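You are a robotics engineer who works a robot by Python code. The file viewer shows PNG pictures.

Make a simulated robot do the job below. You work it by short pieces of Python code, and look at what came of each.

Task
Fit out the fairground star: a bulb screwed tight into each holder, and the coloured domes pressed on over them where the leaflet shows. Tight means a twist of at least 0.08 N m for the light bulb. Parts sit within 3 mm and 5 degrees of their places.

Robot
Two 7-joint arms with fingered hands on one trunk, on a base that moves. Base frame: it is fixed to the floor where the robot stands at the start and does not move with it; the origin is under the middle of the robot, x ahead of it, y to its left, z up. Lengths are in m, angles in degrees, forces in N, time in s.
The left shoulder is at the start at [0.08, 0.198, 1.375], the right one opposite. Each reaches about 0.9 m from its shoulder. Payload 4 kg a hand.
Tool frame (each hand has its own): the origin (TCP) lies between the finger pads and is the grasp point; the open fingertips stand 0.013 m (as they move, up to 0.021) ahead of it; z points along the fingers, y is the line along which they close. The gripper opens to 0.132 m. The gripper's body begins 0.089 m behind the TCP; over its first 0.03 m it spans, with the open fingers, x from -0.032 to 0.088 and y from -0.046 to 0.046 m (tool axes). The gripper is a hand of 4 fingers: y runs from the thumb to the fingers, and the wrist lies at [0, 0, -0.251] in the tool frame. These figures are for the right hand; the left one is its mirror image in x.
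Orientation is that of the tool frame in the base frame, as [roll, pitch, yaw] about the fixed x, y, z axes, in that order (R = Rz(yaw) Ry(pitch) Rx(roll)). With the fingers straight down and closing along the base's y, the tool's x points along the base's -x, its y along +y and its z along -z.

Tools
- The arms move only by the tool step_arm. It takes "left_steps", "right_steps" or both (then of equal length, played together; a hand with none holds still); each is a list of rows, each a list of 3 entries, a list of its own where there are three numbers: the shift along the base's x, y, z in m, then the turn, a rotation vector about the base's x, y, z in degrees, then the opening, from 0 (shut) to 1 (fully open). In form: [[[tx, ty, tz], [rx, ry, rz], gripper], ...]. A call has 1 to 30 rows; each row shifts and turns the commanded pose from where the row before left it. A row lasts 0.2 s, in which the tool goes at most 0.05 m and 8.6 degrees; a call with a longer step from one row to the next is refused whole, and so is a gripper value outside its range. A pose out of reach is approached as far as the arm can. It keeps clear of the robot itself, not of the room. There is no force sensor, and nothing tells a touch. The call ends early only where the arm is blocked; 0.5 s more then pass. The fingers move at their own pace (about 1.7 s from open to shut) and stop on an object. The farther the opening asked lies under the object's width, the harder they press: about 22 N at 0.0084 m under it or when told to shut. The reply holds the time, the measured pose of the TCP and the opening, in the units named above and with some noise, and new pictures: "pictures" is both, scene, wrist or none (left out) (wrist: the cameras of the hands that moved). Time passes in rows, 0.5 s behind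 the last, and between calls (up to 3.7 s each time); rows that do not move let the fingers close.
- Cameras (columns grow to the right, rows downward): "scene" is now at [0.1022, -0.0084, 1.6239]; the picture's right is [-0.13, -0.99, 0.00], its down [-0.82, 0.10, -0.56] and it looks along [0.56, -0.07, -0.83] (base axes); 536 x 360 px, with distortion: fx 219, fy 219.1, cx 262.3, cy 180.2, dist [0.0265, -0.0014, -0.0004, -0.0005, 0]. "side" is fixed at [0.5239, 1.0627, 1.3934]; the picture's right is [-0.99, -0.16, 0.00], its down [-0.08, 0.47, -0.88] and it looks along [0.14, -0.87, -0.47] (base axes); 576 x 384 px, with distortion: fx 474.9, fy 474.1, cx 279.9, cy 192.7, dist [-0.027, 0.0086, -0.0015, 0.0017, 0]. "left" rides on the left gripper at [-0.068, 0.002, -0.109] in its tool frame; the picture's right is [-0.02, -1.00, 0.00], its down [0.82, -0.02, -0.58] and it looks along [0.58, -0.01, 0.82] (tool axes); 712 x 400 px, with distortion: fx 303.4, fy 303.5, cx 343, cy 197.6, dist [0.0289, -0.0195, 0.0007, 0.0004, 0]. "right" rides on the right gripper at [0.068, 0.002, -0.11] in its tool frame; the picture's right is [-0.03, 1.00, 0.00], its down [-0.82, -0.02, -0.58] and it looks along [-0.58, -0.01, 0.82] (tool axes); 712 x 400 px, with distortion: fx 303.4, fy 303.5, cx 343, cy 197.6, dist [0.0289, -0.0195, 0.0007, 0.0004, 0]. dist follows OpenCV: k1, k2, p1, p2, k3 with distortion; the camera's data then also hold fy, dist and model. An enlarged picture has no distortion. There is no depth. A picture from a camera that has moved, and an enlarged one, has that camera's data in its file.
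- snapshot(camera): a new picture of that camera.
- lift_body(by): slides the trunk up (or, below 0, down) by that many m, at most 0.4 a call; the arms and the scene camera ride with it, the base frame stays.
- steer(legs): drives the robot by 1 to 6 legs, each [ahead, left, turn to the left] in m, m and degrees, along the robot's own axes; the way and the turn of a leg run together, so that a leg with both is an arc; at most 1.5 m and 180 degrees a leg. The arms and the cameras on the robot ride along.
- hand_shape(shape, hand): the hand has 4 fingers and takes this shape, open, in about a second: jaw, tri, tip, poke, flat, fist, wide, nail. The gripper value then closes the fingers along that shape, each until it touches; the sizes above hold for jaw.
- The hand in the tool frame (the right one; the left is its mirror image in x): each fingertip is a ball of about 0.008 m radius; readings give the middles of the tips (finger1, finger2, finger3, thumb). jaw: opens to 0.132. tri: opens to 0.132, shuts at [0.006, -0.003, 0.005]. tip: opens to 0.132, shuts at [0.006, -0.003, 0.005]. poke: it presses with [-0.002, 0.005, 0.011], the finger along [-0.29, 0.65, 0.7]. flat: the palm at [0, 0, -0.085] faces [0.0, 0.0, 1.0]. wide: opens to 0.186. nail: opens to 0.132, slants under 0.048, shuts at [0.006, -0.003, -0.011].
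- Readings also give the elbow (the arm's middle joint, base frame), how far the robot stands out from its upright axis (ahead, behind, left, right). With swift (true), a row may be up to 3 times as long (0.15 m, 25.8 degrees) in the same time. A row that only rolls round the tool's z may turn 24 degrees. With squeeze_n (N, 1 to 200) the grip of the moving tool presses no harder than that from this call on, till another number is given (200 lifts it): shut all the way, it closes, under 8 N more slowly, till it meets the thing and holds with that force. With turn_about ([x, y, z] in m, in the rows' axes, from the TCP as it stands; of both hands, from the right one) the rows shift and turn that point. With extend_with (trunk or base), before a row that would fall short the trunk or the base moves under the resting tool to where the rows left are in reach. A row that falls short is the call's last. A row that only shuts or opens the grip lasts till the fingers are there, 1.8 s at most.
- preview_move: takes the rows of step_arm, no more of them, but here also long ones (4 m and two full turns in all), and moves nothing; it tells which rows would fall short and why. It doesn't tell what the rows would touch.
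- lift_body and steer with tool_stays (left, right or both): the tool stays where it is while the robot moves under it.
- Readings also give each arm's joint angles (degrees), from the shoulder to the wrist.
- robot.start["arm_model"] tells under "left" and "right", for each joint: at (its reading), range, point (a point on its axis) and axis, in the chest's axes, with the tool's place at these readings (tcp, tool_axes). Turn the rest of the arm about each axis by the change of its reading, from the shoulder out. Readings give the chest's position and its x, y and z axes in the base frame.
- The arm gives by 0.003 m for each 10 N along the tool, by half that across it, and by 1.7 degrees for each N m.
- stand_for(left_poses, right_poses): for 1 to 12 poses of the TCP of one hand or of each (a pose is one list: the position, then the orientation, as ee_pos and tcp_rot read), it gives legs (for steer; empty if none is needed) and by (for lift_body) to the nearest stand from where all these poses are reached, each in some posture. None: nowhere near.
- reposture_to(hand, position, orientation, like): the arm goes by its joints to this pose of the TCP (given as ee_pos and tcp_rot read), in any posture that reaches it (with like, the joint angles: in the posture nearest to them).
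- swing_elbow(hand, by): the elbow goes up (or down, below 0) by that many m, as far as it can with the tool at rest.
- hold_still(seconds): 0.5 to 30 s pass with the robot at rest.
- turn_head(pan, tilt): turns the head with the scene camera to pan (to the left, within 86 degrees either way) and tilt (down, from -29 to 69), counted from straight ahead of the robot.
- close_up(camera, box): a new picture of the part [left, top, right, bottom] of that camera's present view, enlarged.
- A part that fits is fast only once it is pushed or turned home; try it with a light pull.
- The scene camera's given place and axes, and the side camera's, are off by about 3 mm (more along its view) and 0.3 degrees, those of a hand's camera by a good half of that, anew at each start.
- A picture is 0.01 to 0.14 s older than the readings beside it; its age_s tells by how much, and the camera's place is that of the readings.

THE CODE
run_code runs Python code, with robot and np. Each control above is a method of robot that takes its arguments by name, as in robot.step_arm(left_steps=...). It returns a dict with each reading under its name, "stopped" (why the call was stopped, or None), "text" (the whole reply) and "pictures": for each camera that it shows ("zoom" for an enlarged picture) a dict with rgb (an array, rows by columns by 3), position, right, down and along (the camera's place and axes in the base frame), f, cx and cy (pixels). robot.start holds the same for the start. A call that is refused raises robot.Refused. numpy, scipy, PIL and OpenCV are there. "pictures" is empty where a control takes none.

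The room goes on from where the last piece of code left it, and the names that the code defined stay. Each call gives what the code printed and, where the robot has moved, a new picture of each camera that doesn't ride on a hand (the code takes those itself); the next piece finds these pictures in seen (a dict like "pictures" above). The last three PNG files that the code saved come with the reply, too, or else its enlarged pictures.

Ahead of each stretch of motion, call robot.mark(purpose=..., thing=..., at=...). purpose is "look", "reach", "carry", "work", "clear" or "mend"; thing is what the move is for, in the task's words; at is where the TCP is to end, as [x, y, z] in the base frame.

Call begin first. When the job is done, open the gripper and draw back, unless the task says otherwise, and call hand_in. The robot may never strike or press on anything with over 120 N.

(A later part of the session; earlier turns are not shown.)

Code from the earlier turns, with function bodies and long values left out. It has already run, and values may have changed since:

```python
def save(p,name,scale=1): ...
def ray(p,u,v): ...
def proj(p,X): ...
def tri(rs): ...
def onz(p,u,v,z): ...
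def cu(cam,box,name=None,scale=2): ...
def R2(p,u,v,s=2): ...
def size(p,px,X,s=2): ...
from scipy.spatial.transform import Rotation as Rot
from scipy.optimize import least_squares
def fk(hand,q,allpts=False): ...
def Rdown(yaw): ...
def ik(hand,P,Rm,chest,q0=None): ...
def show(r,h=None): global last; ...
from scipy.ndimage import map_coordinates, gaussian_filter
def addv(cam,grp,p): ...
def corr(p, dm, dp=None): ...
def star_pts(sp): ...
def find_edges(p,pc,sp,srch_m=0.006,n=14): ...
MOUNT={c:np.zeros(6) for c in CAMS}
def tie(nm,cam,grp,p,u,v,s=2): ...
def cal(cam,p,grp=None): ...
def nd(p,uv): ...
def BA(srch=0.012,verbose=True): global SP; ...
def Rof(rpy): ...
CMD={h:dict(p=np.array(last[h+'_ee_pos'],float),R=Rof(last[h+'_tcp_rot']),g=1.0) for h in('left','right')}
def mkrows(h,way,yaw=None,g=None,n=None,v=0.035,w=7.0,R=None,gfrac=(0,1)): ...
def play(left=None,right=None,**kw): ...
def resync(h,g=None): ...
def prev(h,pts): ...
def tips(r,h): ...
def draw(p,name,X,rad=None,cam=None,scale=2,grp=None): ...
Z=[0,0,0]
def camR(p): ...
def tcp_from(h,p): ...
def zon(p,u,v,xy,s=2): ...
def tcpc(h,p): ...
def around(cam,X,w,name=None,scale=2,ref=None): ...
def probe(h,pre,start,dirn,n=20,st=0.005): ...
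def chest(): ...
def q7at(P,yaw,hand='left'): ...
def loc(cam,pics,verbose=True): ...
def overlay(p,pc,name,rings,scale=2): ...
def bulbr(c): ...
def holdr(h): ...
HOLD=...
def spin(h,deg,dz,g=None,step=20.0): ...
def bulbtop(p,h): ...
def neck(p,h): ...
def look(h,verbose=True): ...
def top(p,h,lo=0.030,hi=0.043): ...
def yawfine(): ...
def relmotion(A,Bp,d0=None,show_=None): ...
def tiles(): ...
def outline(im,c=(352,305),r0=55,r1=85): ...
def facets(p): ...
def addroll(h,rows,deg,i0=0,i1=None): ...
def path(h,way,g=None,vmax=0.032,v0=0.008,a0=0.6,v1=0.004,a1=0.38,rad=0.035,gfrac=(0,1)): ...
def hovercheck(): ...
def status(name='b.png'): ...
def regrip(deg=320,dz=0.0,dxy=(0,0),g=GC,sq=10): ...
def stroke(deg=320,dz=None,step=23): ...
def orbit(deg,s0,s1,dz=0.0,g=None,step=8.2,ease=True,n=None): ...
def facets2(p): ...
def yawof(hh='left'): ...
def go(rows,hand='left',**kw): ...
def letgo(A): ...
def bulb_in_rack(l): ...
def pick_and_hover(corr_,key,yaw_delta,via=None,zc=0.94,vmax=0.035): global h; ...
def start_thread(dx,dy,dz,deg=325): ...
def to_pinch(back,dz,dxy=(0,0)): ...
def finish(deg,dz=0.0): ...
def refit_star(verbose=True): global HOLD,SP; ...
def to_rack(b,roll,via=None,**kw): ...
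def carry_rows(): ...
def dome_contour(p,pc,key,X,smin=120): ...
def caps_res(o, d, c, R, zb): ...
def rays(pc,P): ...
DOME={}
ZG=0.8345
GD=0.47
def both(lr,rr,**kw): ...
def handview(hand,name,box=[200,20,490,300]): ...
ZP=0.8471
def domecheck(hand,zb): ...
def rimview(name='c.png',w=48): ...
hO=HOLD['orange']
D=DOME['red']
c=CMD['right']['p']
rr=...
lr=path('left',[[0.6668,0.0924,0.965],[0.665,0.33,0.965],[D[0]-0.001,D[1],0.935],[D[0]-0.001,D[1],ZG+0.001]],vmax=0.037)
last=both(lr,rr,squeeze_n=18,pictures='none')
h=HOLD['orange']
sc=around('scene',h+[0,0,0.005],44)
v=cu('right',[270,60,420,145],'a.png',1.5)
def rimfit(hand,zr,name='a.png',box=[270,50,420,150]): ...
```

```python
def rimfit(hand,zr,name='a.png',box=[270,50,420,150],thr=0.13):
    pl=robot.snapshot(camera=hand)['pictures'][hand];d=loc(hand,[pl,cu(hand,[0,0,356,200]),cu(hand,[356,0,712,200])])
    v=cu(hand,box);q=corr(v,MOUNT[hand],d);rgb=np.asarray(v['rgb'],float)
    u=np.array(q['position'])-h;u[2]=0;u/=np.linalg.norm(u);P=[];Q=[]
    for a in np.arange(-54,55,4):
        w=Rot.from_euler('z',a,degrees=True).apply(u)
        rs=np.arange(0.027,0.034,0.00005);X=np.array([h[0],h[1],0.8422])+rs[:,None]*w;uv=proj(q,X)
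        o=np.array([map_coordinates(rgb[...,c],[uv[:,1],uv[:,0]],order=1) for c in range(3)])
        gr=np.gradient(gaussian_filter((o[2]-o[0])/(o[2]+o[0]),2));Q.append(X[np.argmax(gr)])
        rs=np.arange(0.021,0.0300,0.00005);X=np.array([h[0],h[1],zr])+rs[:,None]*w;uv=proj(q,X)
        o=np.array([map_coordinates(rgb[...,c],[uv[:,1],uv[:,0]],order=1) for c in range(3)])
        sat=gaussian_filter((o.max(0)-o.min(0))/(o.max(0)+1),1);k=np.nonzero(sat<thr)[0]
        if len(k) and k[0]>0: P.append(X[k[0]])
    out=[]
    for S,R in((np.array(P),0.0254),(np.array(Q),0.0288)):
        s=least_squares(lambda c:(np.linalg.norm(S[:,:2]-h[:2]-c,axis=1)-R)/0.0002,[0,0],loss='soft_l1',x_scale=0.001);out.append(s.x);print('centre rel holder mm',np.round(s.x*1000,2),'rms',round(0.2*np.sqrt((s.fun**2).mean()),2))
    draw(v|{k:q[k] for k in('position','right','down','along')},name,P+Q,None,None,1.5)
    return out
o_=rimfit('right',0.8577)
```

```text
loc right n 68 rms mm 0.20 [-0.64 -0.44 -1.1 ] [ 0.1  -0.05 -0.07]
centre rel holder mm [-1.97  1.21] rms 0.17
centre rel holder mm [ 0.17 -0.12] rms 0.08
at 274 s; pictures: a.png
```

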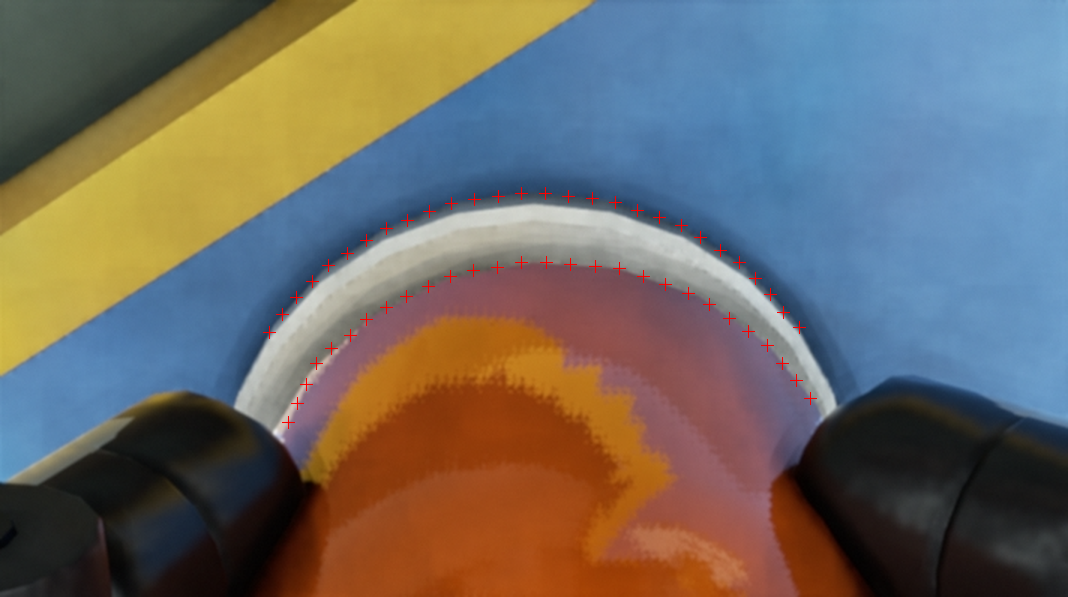

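```python
robot.mark(purpose='work',thing='press the orange dome on',at=[float(h[0]),float(h[1]),0.878])
rr=[[[0.002,-0.0013,-0.001],Z,0],[[0,0,-0.003],Z,0],[[0,0,-0.003],Z,0],[[0,0,-0.003],Z,0],[[0,0,-0.003],Z,0],[[0,0,-0.002],Z,0],[[0,0,-0.0015],Z,0]]
lr=[[[0.0006,0.001,0],Z,0.42],[Z,Z,0.34],[Z,Z,0.0]]
last=both(lr,rr,squeeze_n=18,pictures='none')
for i in range(3):
    pl=robot.snapshot(camera='right')['pictures']['right'];print(tcpc('right',pl))
print(CMD['right']['p'])
o_=rimfit('right',ZP)
sc=around('scene',h+[0,0,-0.005],36);overlay(sc,cal('scene',sc),'b.png',[([h[0],h[1],ZP],0.0255,(255,0,0)),([h[0],h[1],0.8422],0.0288,(0,255,0))],2)
v=handview('left','c.png');draw(v,'c.png',list(tips(last,'left'))+[DOME['red']],[.0075]*4+[.0255],'left',1.5)
```

```text
t 276.9 stopped None
  left [0.6139, 0.4966, 0.8333] [179.7, 0.2, -44.6] w 0.0359 q [42.6, -3.0, 47.5, 48.6, 37.5, -114.5, -139.2]
   tips [[-0.0184, 0.0241, 0.0039], [0.0173, 0.0235, 0.0036], [0.0183, -0.0239, 0.0039], [-0.0188, -0.024, 0.0036]]
  right [0.6161, -0.1161, 0.8786] [179.9, 0.1, 179.9] w 0.0341 q [-14.0, -31.4, 62.4, 71.5, 134.0, 128.5, 58.0]
   tips [[0.0177, 0.0252, 0.0051], [-0.0177, 0.0253, 0.0049], [-0.0184, -0.0217, 0.0042], [0.0195, -0.0226, 0.0041]]
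   left meas-cmd mm [ 0.9 -0.4 -2.2] deg [-0.21  0.02  0.4 ]
   right meas-cmd mm [-0.8  0.4  6.1] deg [ 0.1 -0.1 -0.1]
  NOTE ["left joints allow a turn about the tool's z of: [30.0, -320.0]", "right joints allow a turn about the tool's z of: [120.0, -240.0]"]
[ 0.6156 -0.1173  0.8776]
[ 0.6156 -0.1173  0.8776]
[ 0.6156 -0.1173  0.8776]
[ 0.6169 -0.1165  0.8725]
loc right n 68 rms mm 0.07 [-0.5  -0.4  -0.71] [ 0.01 -0.01  0.04]
centre rel holder mm [-0.4  -0.21] rms 0.37
centre rel holder mm [ 0.09 -0.03] rms 0.07
left tcp cam [0.6127 0.4976 0.833 ]
at 277 s; pictures: scene, side, a.png, b.png, c.png
```

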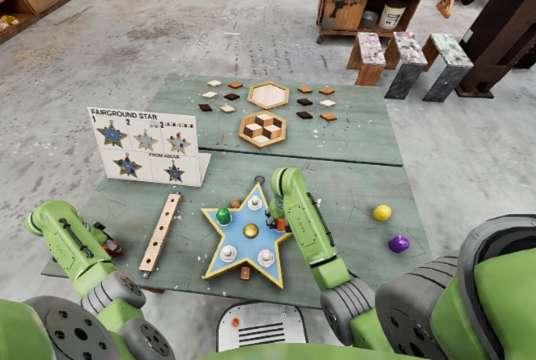

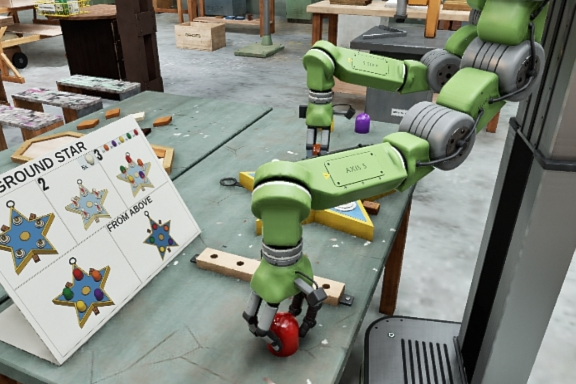

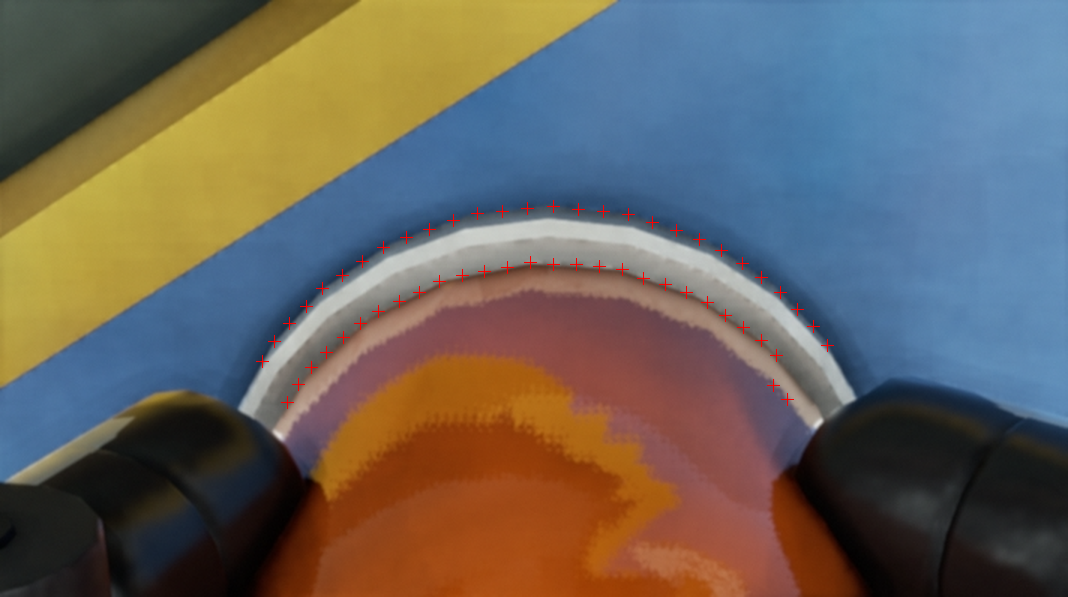

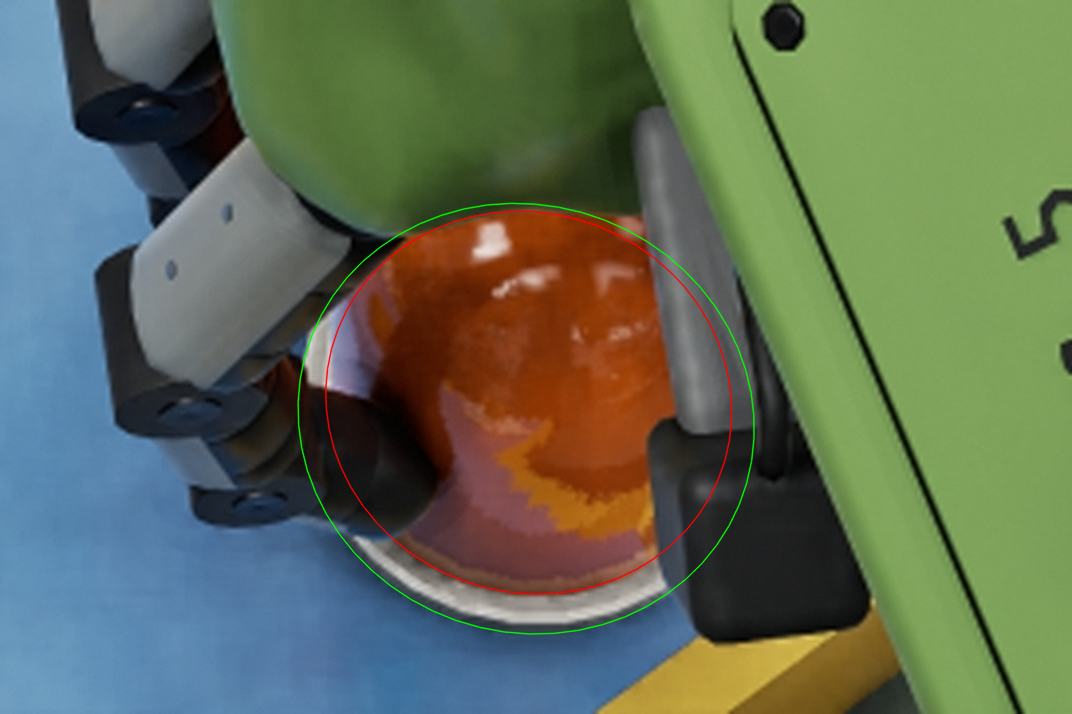

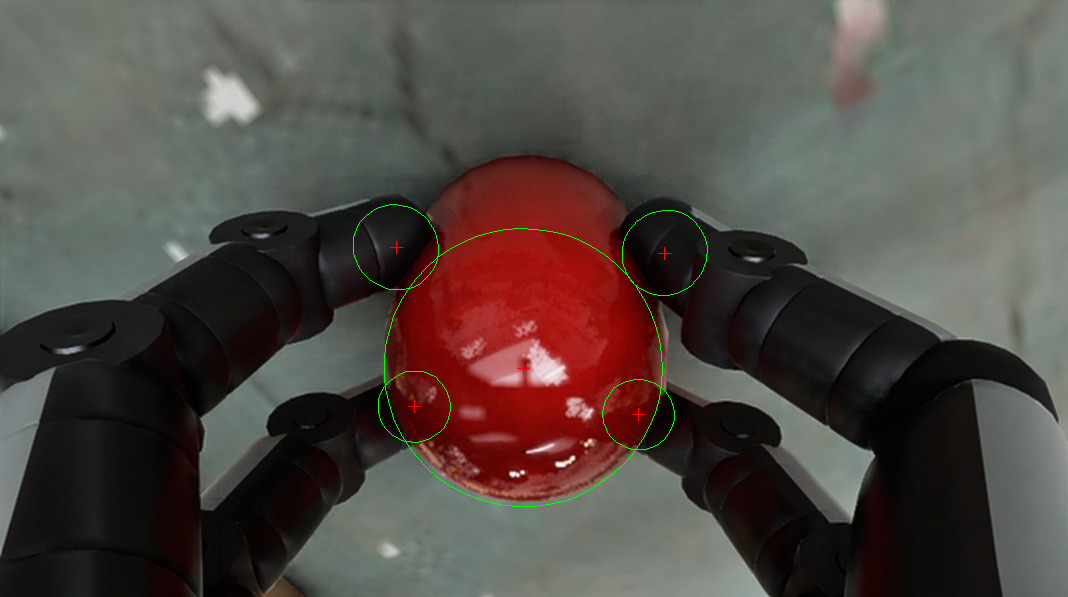

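```python
def viz(hand):
    pl=robot.snapshot(camera=hand)['pictures'][hand];d=loc(hand,[pl,cu(hand,[0,0,356,200]),cu(hand,[356,0,712,200])],False);return tcpc(hand,corr(pl,np.zeros(6),d))
print('pressed',viz('right'),viz('right'))
robot.mark(purpose='work',thing='try the orange dome with a light pull',at=[float(h[0]),float(h[1]),0.879])
last=go([[[0,0,0.004],Z,0],[[0,0,0.0045],Z,0]],'right',pictures='none')
print('pulled',viz('right'),viz('right'),CMD['right']['p'])
o_=rimfit('right',ZP)
```

```text
pressed [ 0.6148 -0.1178  0.878 ] [ 0.6148 -0.1178  0.878 ]
t 277.8 stopped None
  right [0.6161, -0.117, 0.8789] [-179.8, -0.1, 179.9] w 0.0337 q [-14.0, -31.8, 62.9, 71.7, 133.5, 129.2, 57.6]
   tips [[0.0177, 0.0252, 0.0051], [-0.0177, 0.0253, 0.0049], [-0.0184, -0.0217, 0.0042], [0.0195, -0.0226, 0.0041]]
   right meas-cmd mm [-0.8 -0.5 -2.1] deg [-0.2  0.1 -0.1]
  NOTE ["right joints allow a turn about the tool's z of: [130.0, -240.0]"]
pulled [ 0.6147 -0.118   0.8787] [ 0.6147 -0.1179  0.8787] [ 0.6169 -0.1165  0.881 ]
loc right n 66 rms mm 0.07 [-0.82 -0.57  0.51] [ 0.05 -0.06 -0.09]
centre rel holder mm [-0.42 -0.16] rms 0.36
centre rel holder mm [ 0.07 -0.  ] rms 0.07
at 278 s; pictures: scene, side, a.png
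```

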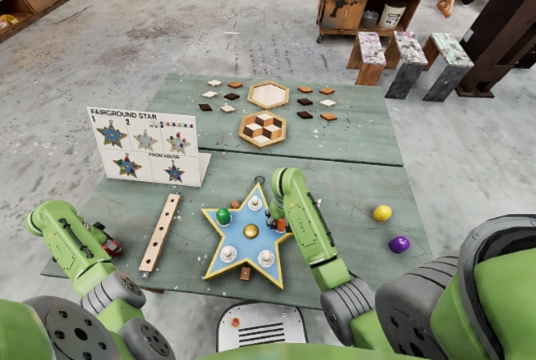

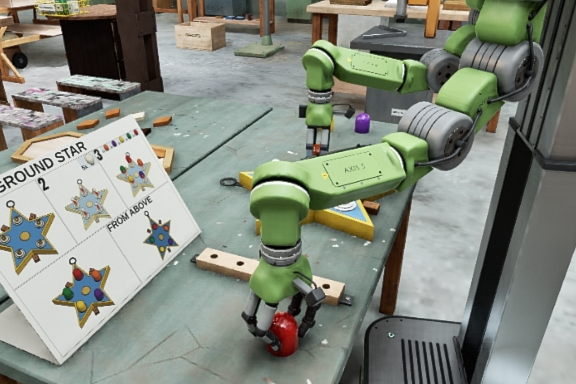

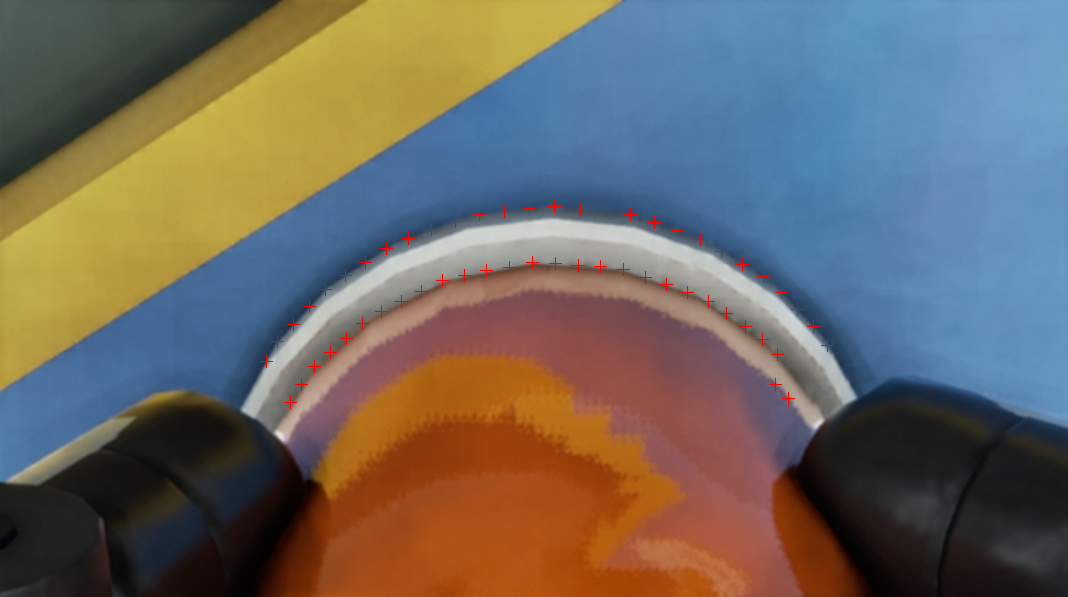

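```python
am=robot.start['arm_model']
print([j['range'] for j in am['right']['joints']] if isinstance(am['right'],dict) and 'joints' in am['right'] else am['right'])
def prev(hand,way,yaws=None):
    p=CMD[hand]['p'].copy();rows=[]
    for i,w in enumerate(way):
        rows.append([(np.array(w)-p).tolist(),[0,0,0 if yaws is None else yaws[i]],0.47]);p=np.array(w,float)
    return robot.preview_move(**{hand+'_steps':rows})['text']
Y=DOME['yellow'];Pp=DOME['purple'];hY=HOLD['yellow'];hP=HOLD['purple'];hR=HOLD['red']
print(prev('right',[[0.617,-0.1165,0.96],[0.66,-0.27,0.96],[Y[0],Y[1],0.93],[Y[0],Y[1],ZG],[Y[0],Y[1],0.967],[0.66,-0.27,0.967],[hY[0],hY[1],0.967],[hY[0],hY[1],0.872]]))
print(prev('right',[[0.617,-0.1165,0.96],[0.66,-0.27,0.96],[Pp[0],Pp[1],0.93],[Pp[0],Pp[1],ZG],[Pp[0],Pp[1],0.967],[0.66,-0.27,0.967],[hP[0],hP[1],0.967],[hP[0],hP[1],0.872]]))
print(prev('left',[[0.613,0.497,0.967],[0.67,0.33,0.967],[hR[0],hR[1],0.967],[hR[0],hR[1],0.872]]))
```

```text
{'at': [-29.84, -58.91, 92.59, 84.37, 105.82, 163.86, 45.66], 'range': [[-107.0, 107.0], [-66.0, 124.0], [-26.0, 95.0], [2.0, 147.0], [-164.0, 164.0], [-164.0, 164.0], [-172.0, 172.0]], 'point': [[0.0786, -0.1981, 0.1002], [0.0787, -0.198, 0.0001], [-0.046, -0.2695, -0.0867], [0.0609, -0.2083, -0.2064], [0.1503, -0.157, -0.1922], [0.3091, -0.0659, -0.0944], [0.3092, -0.0659, -0.1644]], 'axis': [[0.001, 0.0004, -1.0], [0.4975, -0.8675, 0.0002], [0.4975, -0.8675, 0.0002], [0.4975, -0.8675, 0.0002], [0.7651, 0.4389, 0.4711], [0.6058, 0.6195, -0.4993], [0.0011, 0.0004, -1.0]], 'slides': [False, False, False, False, False, False, False], 'tcp': [0.3094, -0.0658, -0.3458], 'tool_axes': [[-1.0, 0.0, -0.0011], [0.0, 1.0, 0.0004], [0.0011, 0.0004, -1.0]]}
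every row is in reach
right fingertips at the last pose, as now bent (base frame): [[0.517, 0.108, 0.867], [0.553, 0.108, 0.867], [0.553, 0.061, 0.867], [0.516, 0.06, 0.868]]
every row is in reach
right fingertips at the last pose, as now bent (base frame): [[0.486, -0.02, 0.867], [0.522, -0.02, 0.867], [0.522, -0.067, 0.867], [0.485, -0.068, 0.868]]
every row is in reach
left fingertips at the last pose, as now bent (base frame): [[0.686, -0.035, 0.865], [0.712, -0.06, 0.865], [0.745, -0.026, 0.865], [0.719, 0.0, 0.865]]
at 278 s; pictures: scene, side
```

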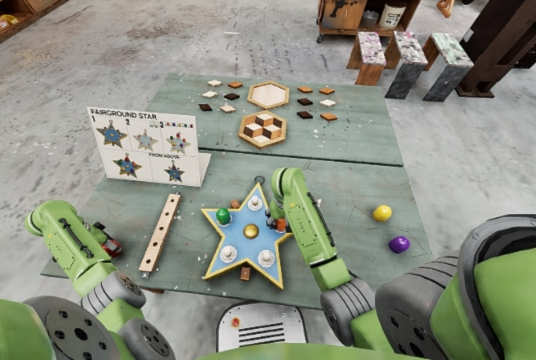

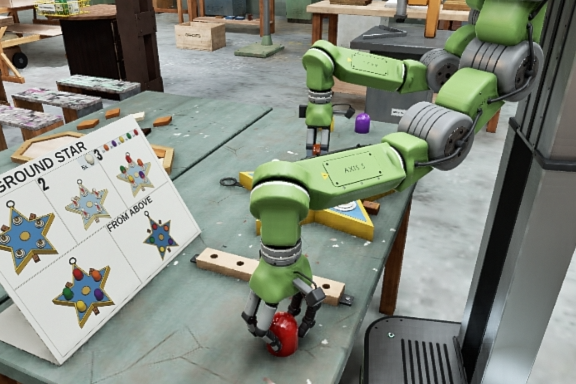

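```python
sc=around('scene',(Y+Pp)/2,80);draw(sc,'a.png',[Y,Pp],[.0255]*2,'scene',2)
ds=around('side',Pp,60);draw(ds,'b.png',[Pp],[.0255],'side',1.5)
```

```text
at 278 s; pictures: a.png, b.png
```

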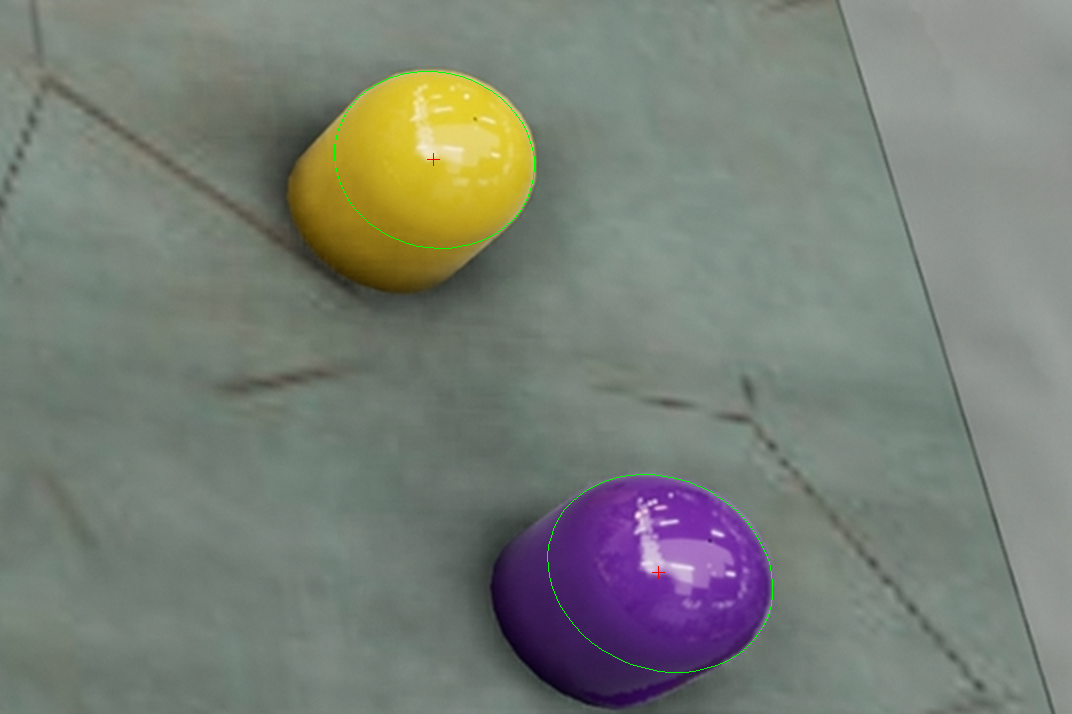

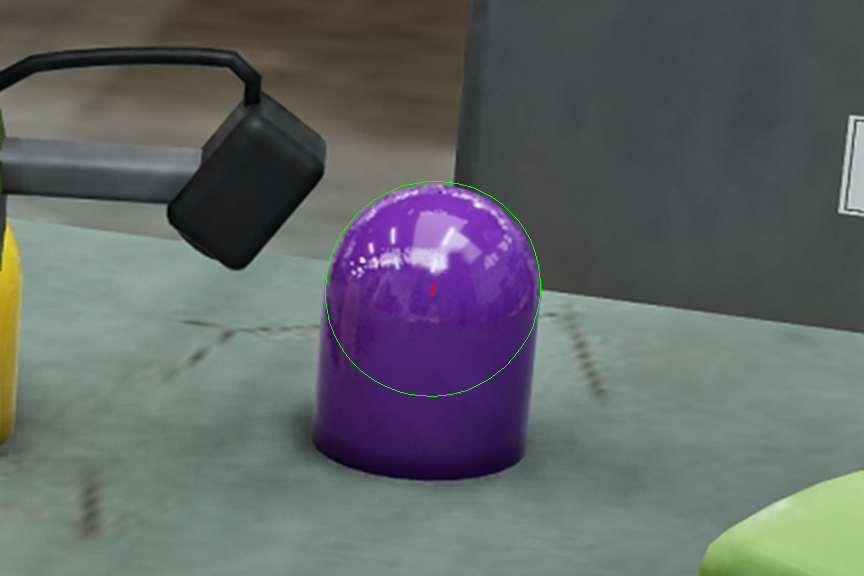

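```python
c=CMD['right']['p'].copy();cl=CMD['left']['p'].copy()
CMD['right']['g']=GD
rr=[[Z,Z,GD]]*3+path('right',[[c[0],c[1],0.965],[0.66,-0.27,0.965],[Y[0]+0.0005,Y[1]-0.0005,0.935],[Y[0]+0.0005,Y[1]-0.0005,ZG]],vmax=0.034)
CMD['right']['g']=0.0
lr=path('left',[[cl[0],cl[1],0.968],[0.675,0.33,0.968],[hR[0]-0.0005,hR[1]+0.0005,0.968],[hR[0]-0.0005,hR[1]+0.0005,0.8895]],vmax=0.035,rad=0.032)
print(len(lr),len(rr))
robot.mark(purpose='carry',thing='red dome (the right hand reaches for the yellow dome)',at=[float(hR[0]),float(hR[1]),0.889])
last=both(lr,rr,squeeze_n=18,pictures='none')
h=HOLD['red'];t=domecheck('left',0.0312)
v=handview('right','c.png');draw(v,'c.png',list(tips(last,'right'))+[Y],[.0075]*4+[.0255],'right',1.5)
```

```text
25 24
t 284.0 stopped None
  left [0.7159, -0.0305, 0.8848] [179.7, 0.3, -44.6] w 0.0356 q [-27.9, 3.2, 58.9, 30.5, 37.8, -113.8, -68.9]
   tips [[-0.0184, 0.0241, 0.0039], [0.0173, 0.0235, 0.0036], [0.0183, -0.0239, 0.0039], [-0.0188, -0.024, 0.0036]]
  right [0.6214, -0.5193, 0.8351] [-179.9, 0.0, 179.9] w 0.0617 q [44.1, 0.7, 49.8, 38.7, 145.3, 108.2, 11.2]
   tips [[0.0183, 0.0385, 0.005], [-0.0178, 0.0392, 0.0051], [-0.0179, -0.0392, 0.0048], [0.0181, -0.0395, 0.0047]]
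   left meas-cmd mm [ 0.9 -1.2 -4.7] deg [-0.14  0.09  0.4 ]
   right meas-cmd mm [0.2 0.6 0.6] deg [-0.1  0.  -0.1]
  NOTE ["left joints allow a turn about the tool's z of: [110.0, -240.0]", "right joints allow a turn about the tool's z of: [160.0, -190.0]"]
loc left n 14 rms mm 0.07 [ 0.53  0.09 -0.1 ] [-0.    0.02  0.02]
left vis tcp rel holder mm [-0.6  0.5 22.3] z 0.8878
ring z 0.8566
right tcp cam [ 0.6214 -0.521   0.8354]
at 284 s; pictures: scene, side, a.png, b.png, c.png
```

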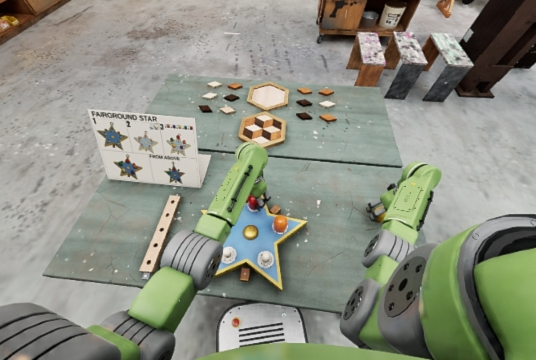

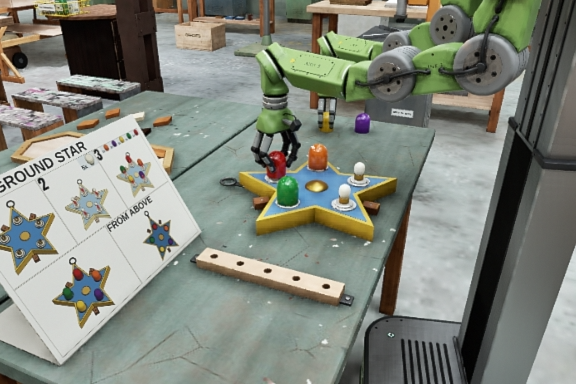

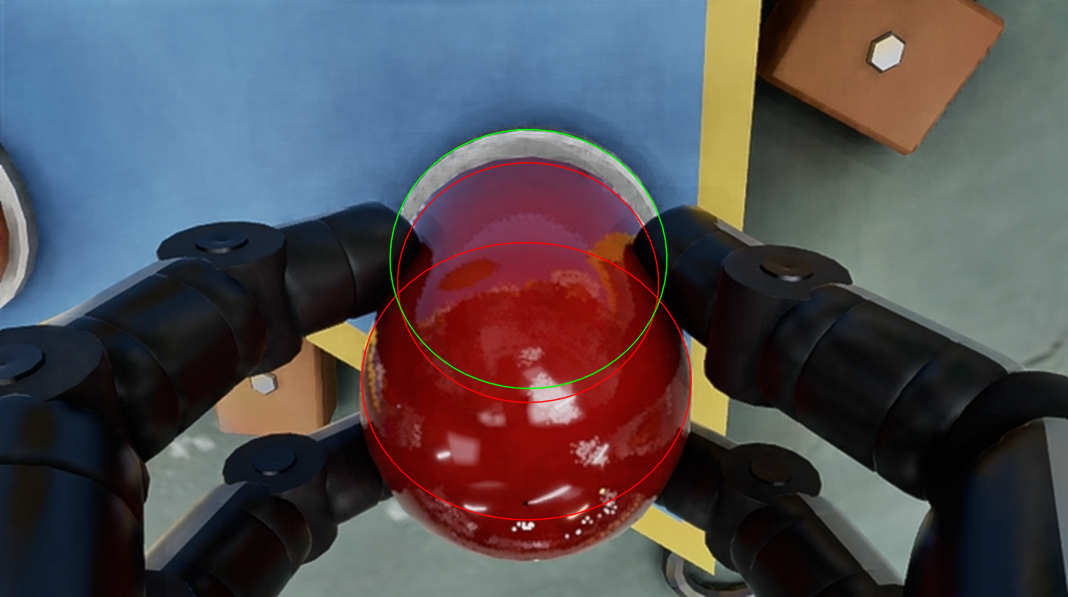

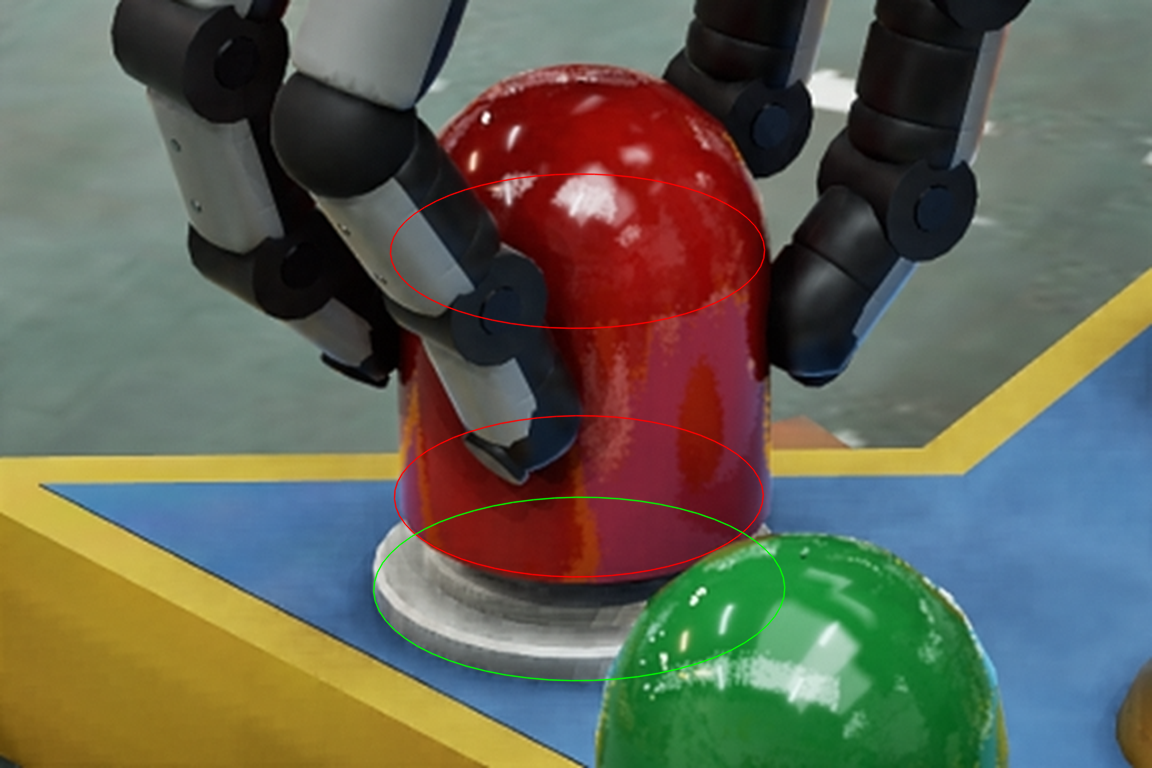

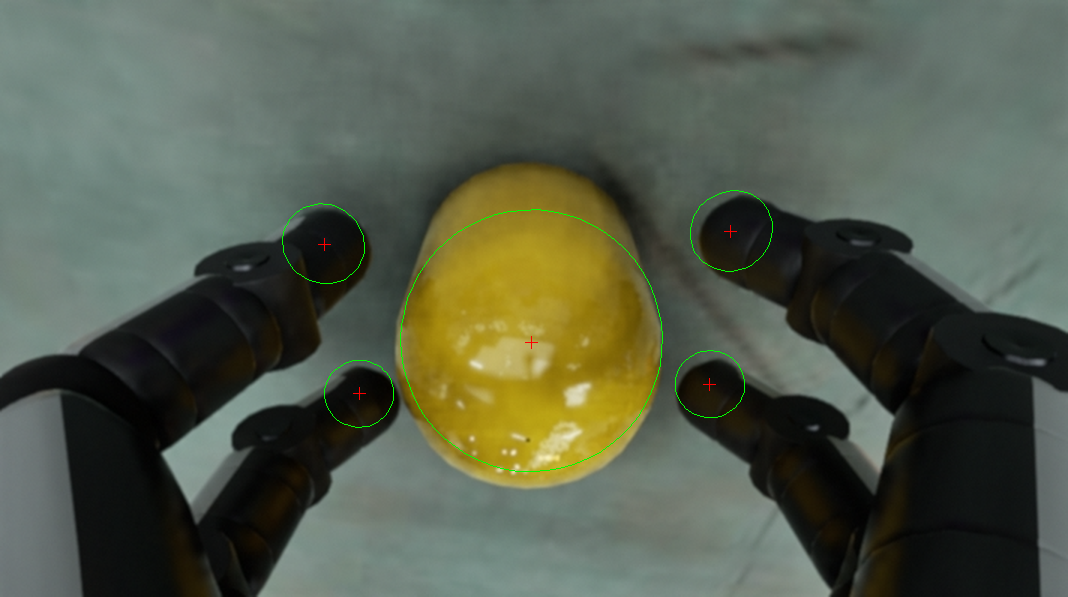

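```python
o_=rimfit('left',0.856)
h=HOLD['orange'];rimview('b.png');h=HOLD['red']
for i in range(2): print(viz('left'))
```

```text
loc left n 14 rms mm 0.07 [ 0.54  0.09 -0.1 ] [-0.    0.02  0.02]
centre rel holder mm [-0.93  0.66] rms 0.13
centre rel holder mm [ 0.45 -0.02] rms 0.15
rim height over the plate, mm [-0.4, -0.3, -0.35, -0.5, -0.55]
[ 0.7149 -0.0293  0.8878]
[ 0.7149 -0.0293  0.8878]
at 284 s; pictures: a.png, b.png
```

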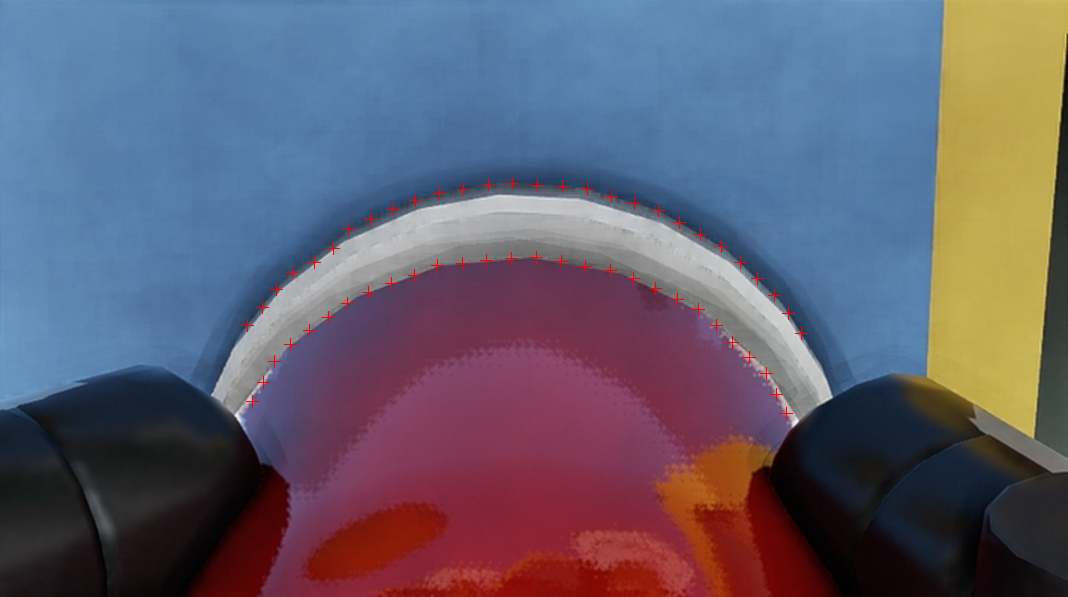

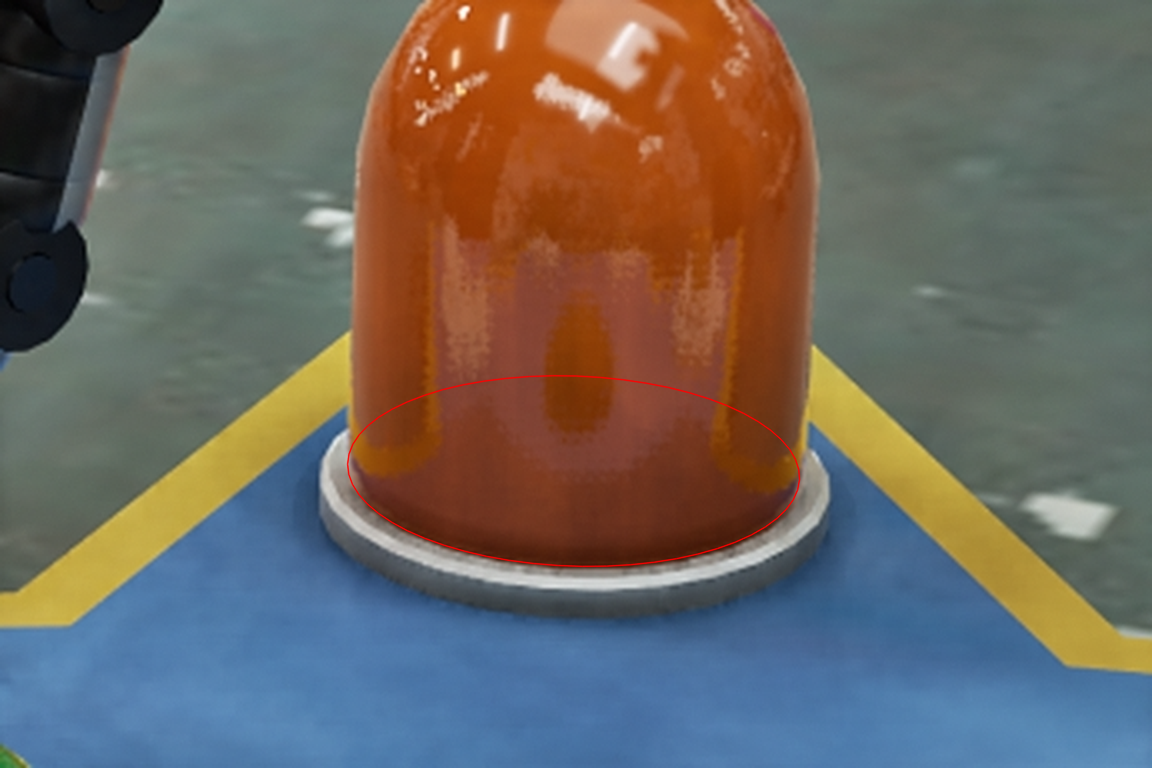

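```python
robot.mark(purpose='work',thing='press the red dome on',at=[float(h[0]),float(h[1]),0.878])
lr=[[[0.001,-0.0006,-0.001],Z,0],[[0,0,-0.003],Z,0],[[0,0,-0.003],Z,0],[[0,0,-0.003],Z,0],[[0,0,-0.003],Z,0],[[0,0,-0.002],Z,0]]
rr=[[[0.0008,-0.001,-0.0008],Z,0.42],[Z,Z,0.34],[Z,Z,0.0]]
last=both(lr,rr,squeeze_n=18,pictures='none')
print('pressed',viz('left'),CMD['left']['p'])
o_=rimfit('left',ZP);rimview('b.png')
v=handview('right','c.png');draw(v,'c.png',list(tips(last,'right'))+[Y],[.0075]*4+[.0255],'right',1.5)
```

```text
t 285.7 stopped None
  left [0.7153, -0.0312, 0.8771] [179.8, 0.4, -44.5] w 0.0356 q [-28.0, 4.6, 56.4, 30.1, 36.5, -111.6, -70.1]
   tips [[-0.0184, 0.0241, 0.0039], [0.0173, 0.0235, 0.0036], [0.0183, -0.0239, 0.0039], [-0.0188, -0.024, 0.0036]]
  right [0.6212, -0.5211, 0.8341] [180.0, 0.0, 179.9] w 0.0361 q [44.2, 1.7, 49.0, 38.1, 145.6, 107.7, 11.5]
   tips [[0.0187, 0.0231, 0.0039], [-0.0178, 0.0236, 0.0041], [-0.018, -0.0242, 0.004], [0.0192, -0.0237, 0.004]]
   left meas-cmd mm [-0.7 -1.3  2.6] deg [0.   0.09 0.5 ]
   right meas-cmd mm [-0.8 -0.2  0.4] deg [-0.   0.  -0.1]
  NOTE ["left joints allow a turn about the tool's z of: [110.0, -250.0]", "right joints allow a turn about the tool's z of: [160.0, -190.0]"]
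pressed [ 0.716  -0.0299  0.8778] [ 0.716  -0.0299  0.8745]
loc left n 18 rms mm 0.08 [-0.1  -0.54 -0.62] [ 0.03 -0.03  0.07]
centre rel holder mm [0.07 0.23] rms 0.49
centre rel holder mm [ 0.42 -0.12] rms 0.05
rim height over the plate, mm [-0.35, -1.5, -0.3, 6.05, 7.8]
right tcp cam [ 0.6206 -0.523   0.8347]
at 286 s; pictures: scene, side, a.png, b.png, c.png
```

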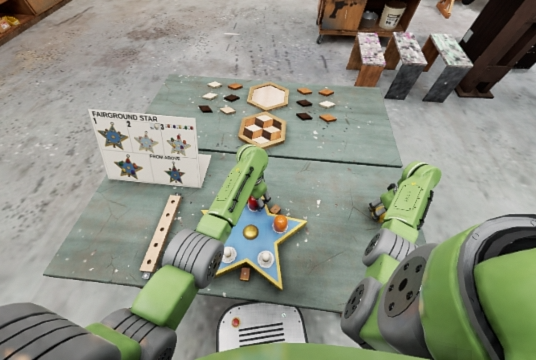

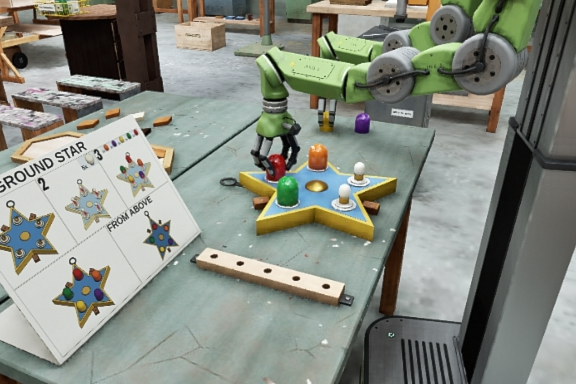

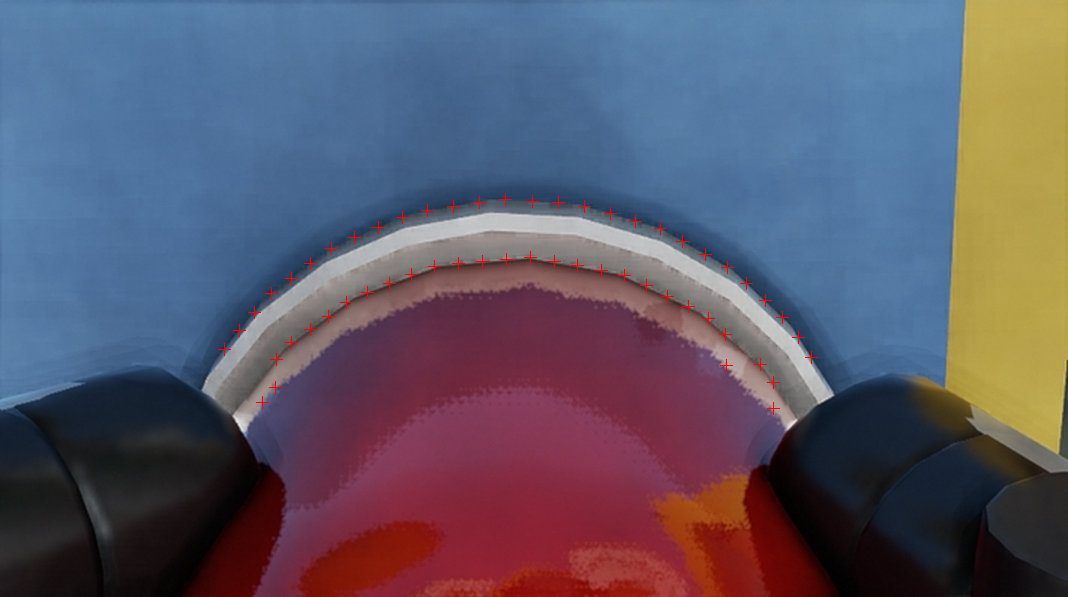

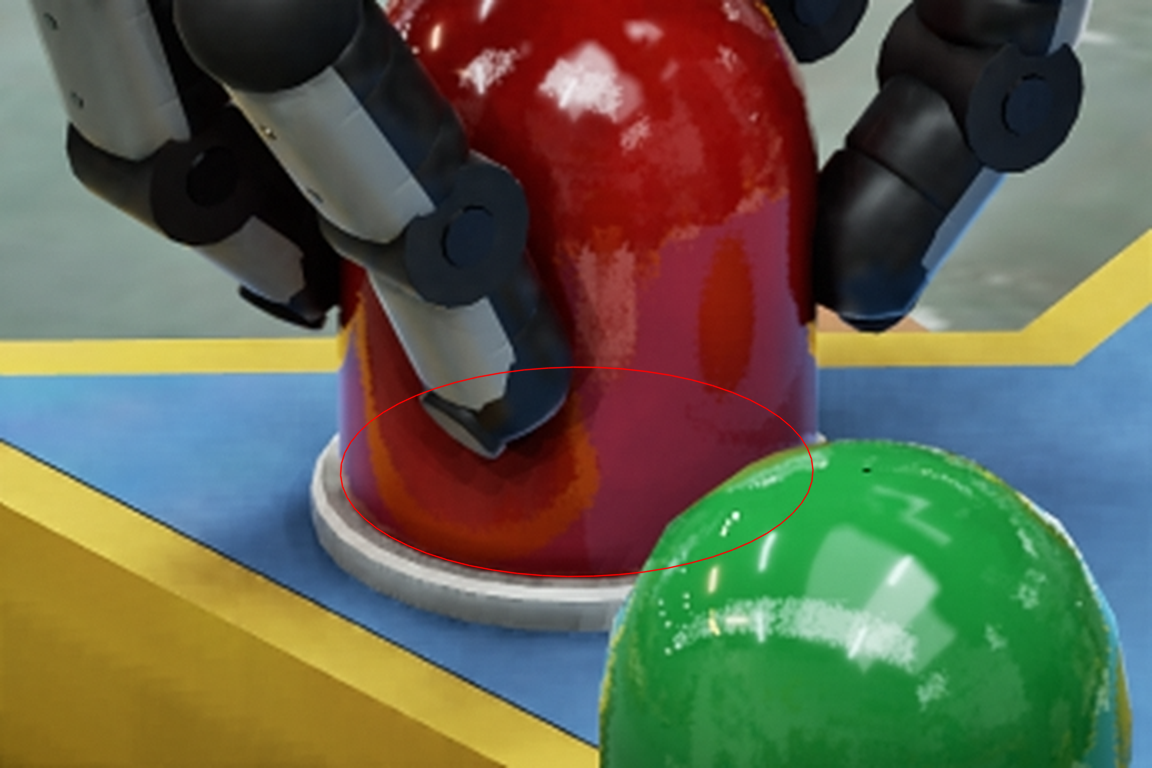

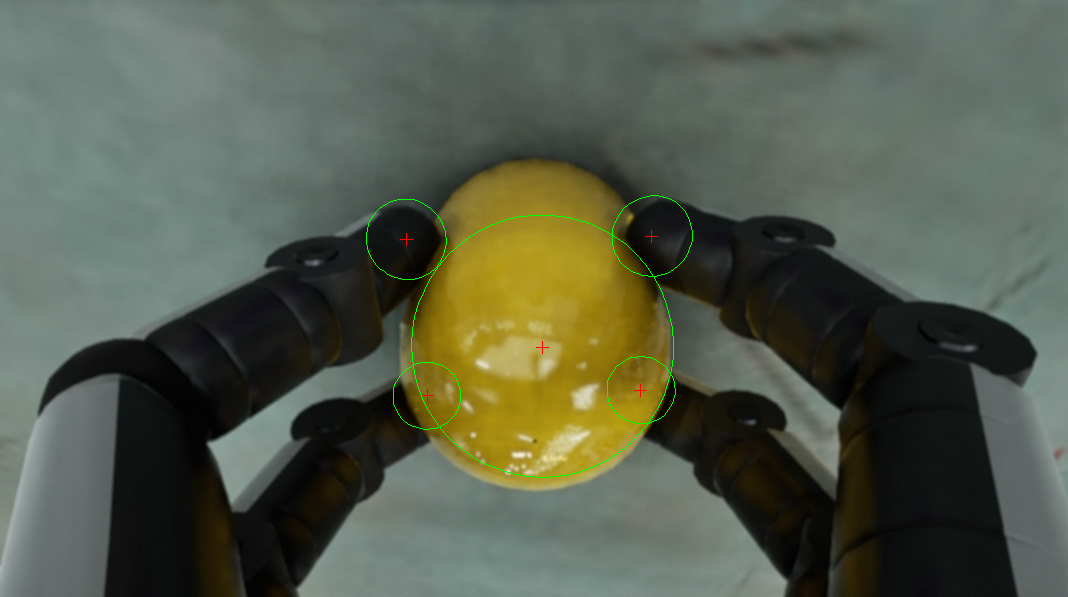

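```python
robot.mark(purpose='work',thing='try the red dome with a light pull',at=[float(h[0]),float(h[1]),0.879])
last=go([[[0,0,0.004],Z,0],[[0,0,0.0037],Z,0]],'left',pictures='none')
print('pulled',viz('left'),CMD['left']['p'])
o_=rimfit('left',ZP);rimview('b.png')
```

```text
t 286.6 stopped None
  left [0.7164, -0.0306, 0.8781] [179.5, 0.6, -44.6] w 0.0356 q [-28.1, 4.0, 57.3, 30.1, 36.8, -112.2, -69.6]
   tips [[-0.0184, 0.0241, 0.0039], [0.0173, 0.0235, 0.0036], [0.0183, -0.0239, 0.0039], [-0.0188, -0.024, 0.0036]]
   left meas-cmd mm [ 0.4 -0.7 -4.1] deg [-0.07  0.45  0.4 ]
  NOTE ["left joints allow a turn about the tool's z of: [110.0, -240.0]"]
pulled [ 0.7158 -0.0299  0.8786] [ 0.716  -0.0299  0.8822]
loc left n 20 rms mm 0.10 [-0.47  0.59 -0.99] [-0.05 -0.08  0.18]
centre rel holder mm [0.06 0.26] rms 0.49
centre rel holder mm [ 0.4 -0.1] rms 0.05
rim height over the plate, mm [-0.35, -1.5, -0.3, 6.1, 7.75]
at 287 s; pictures: scene, side, a.png, b.png
```

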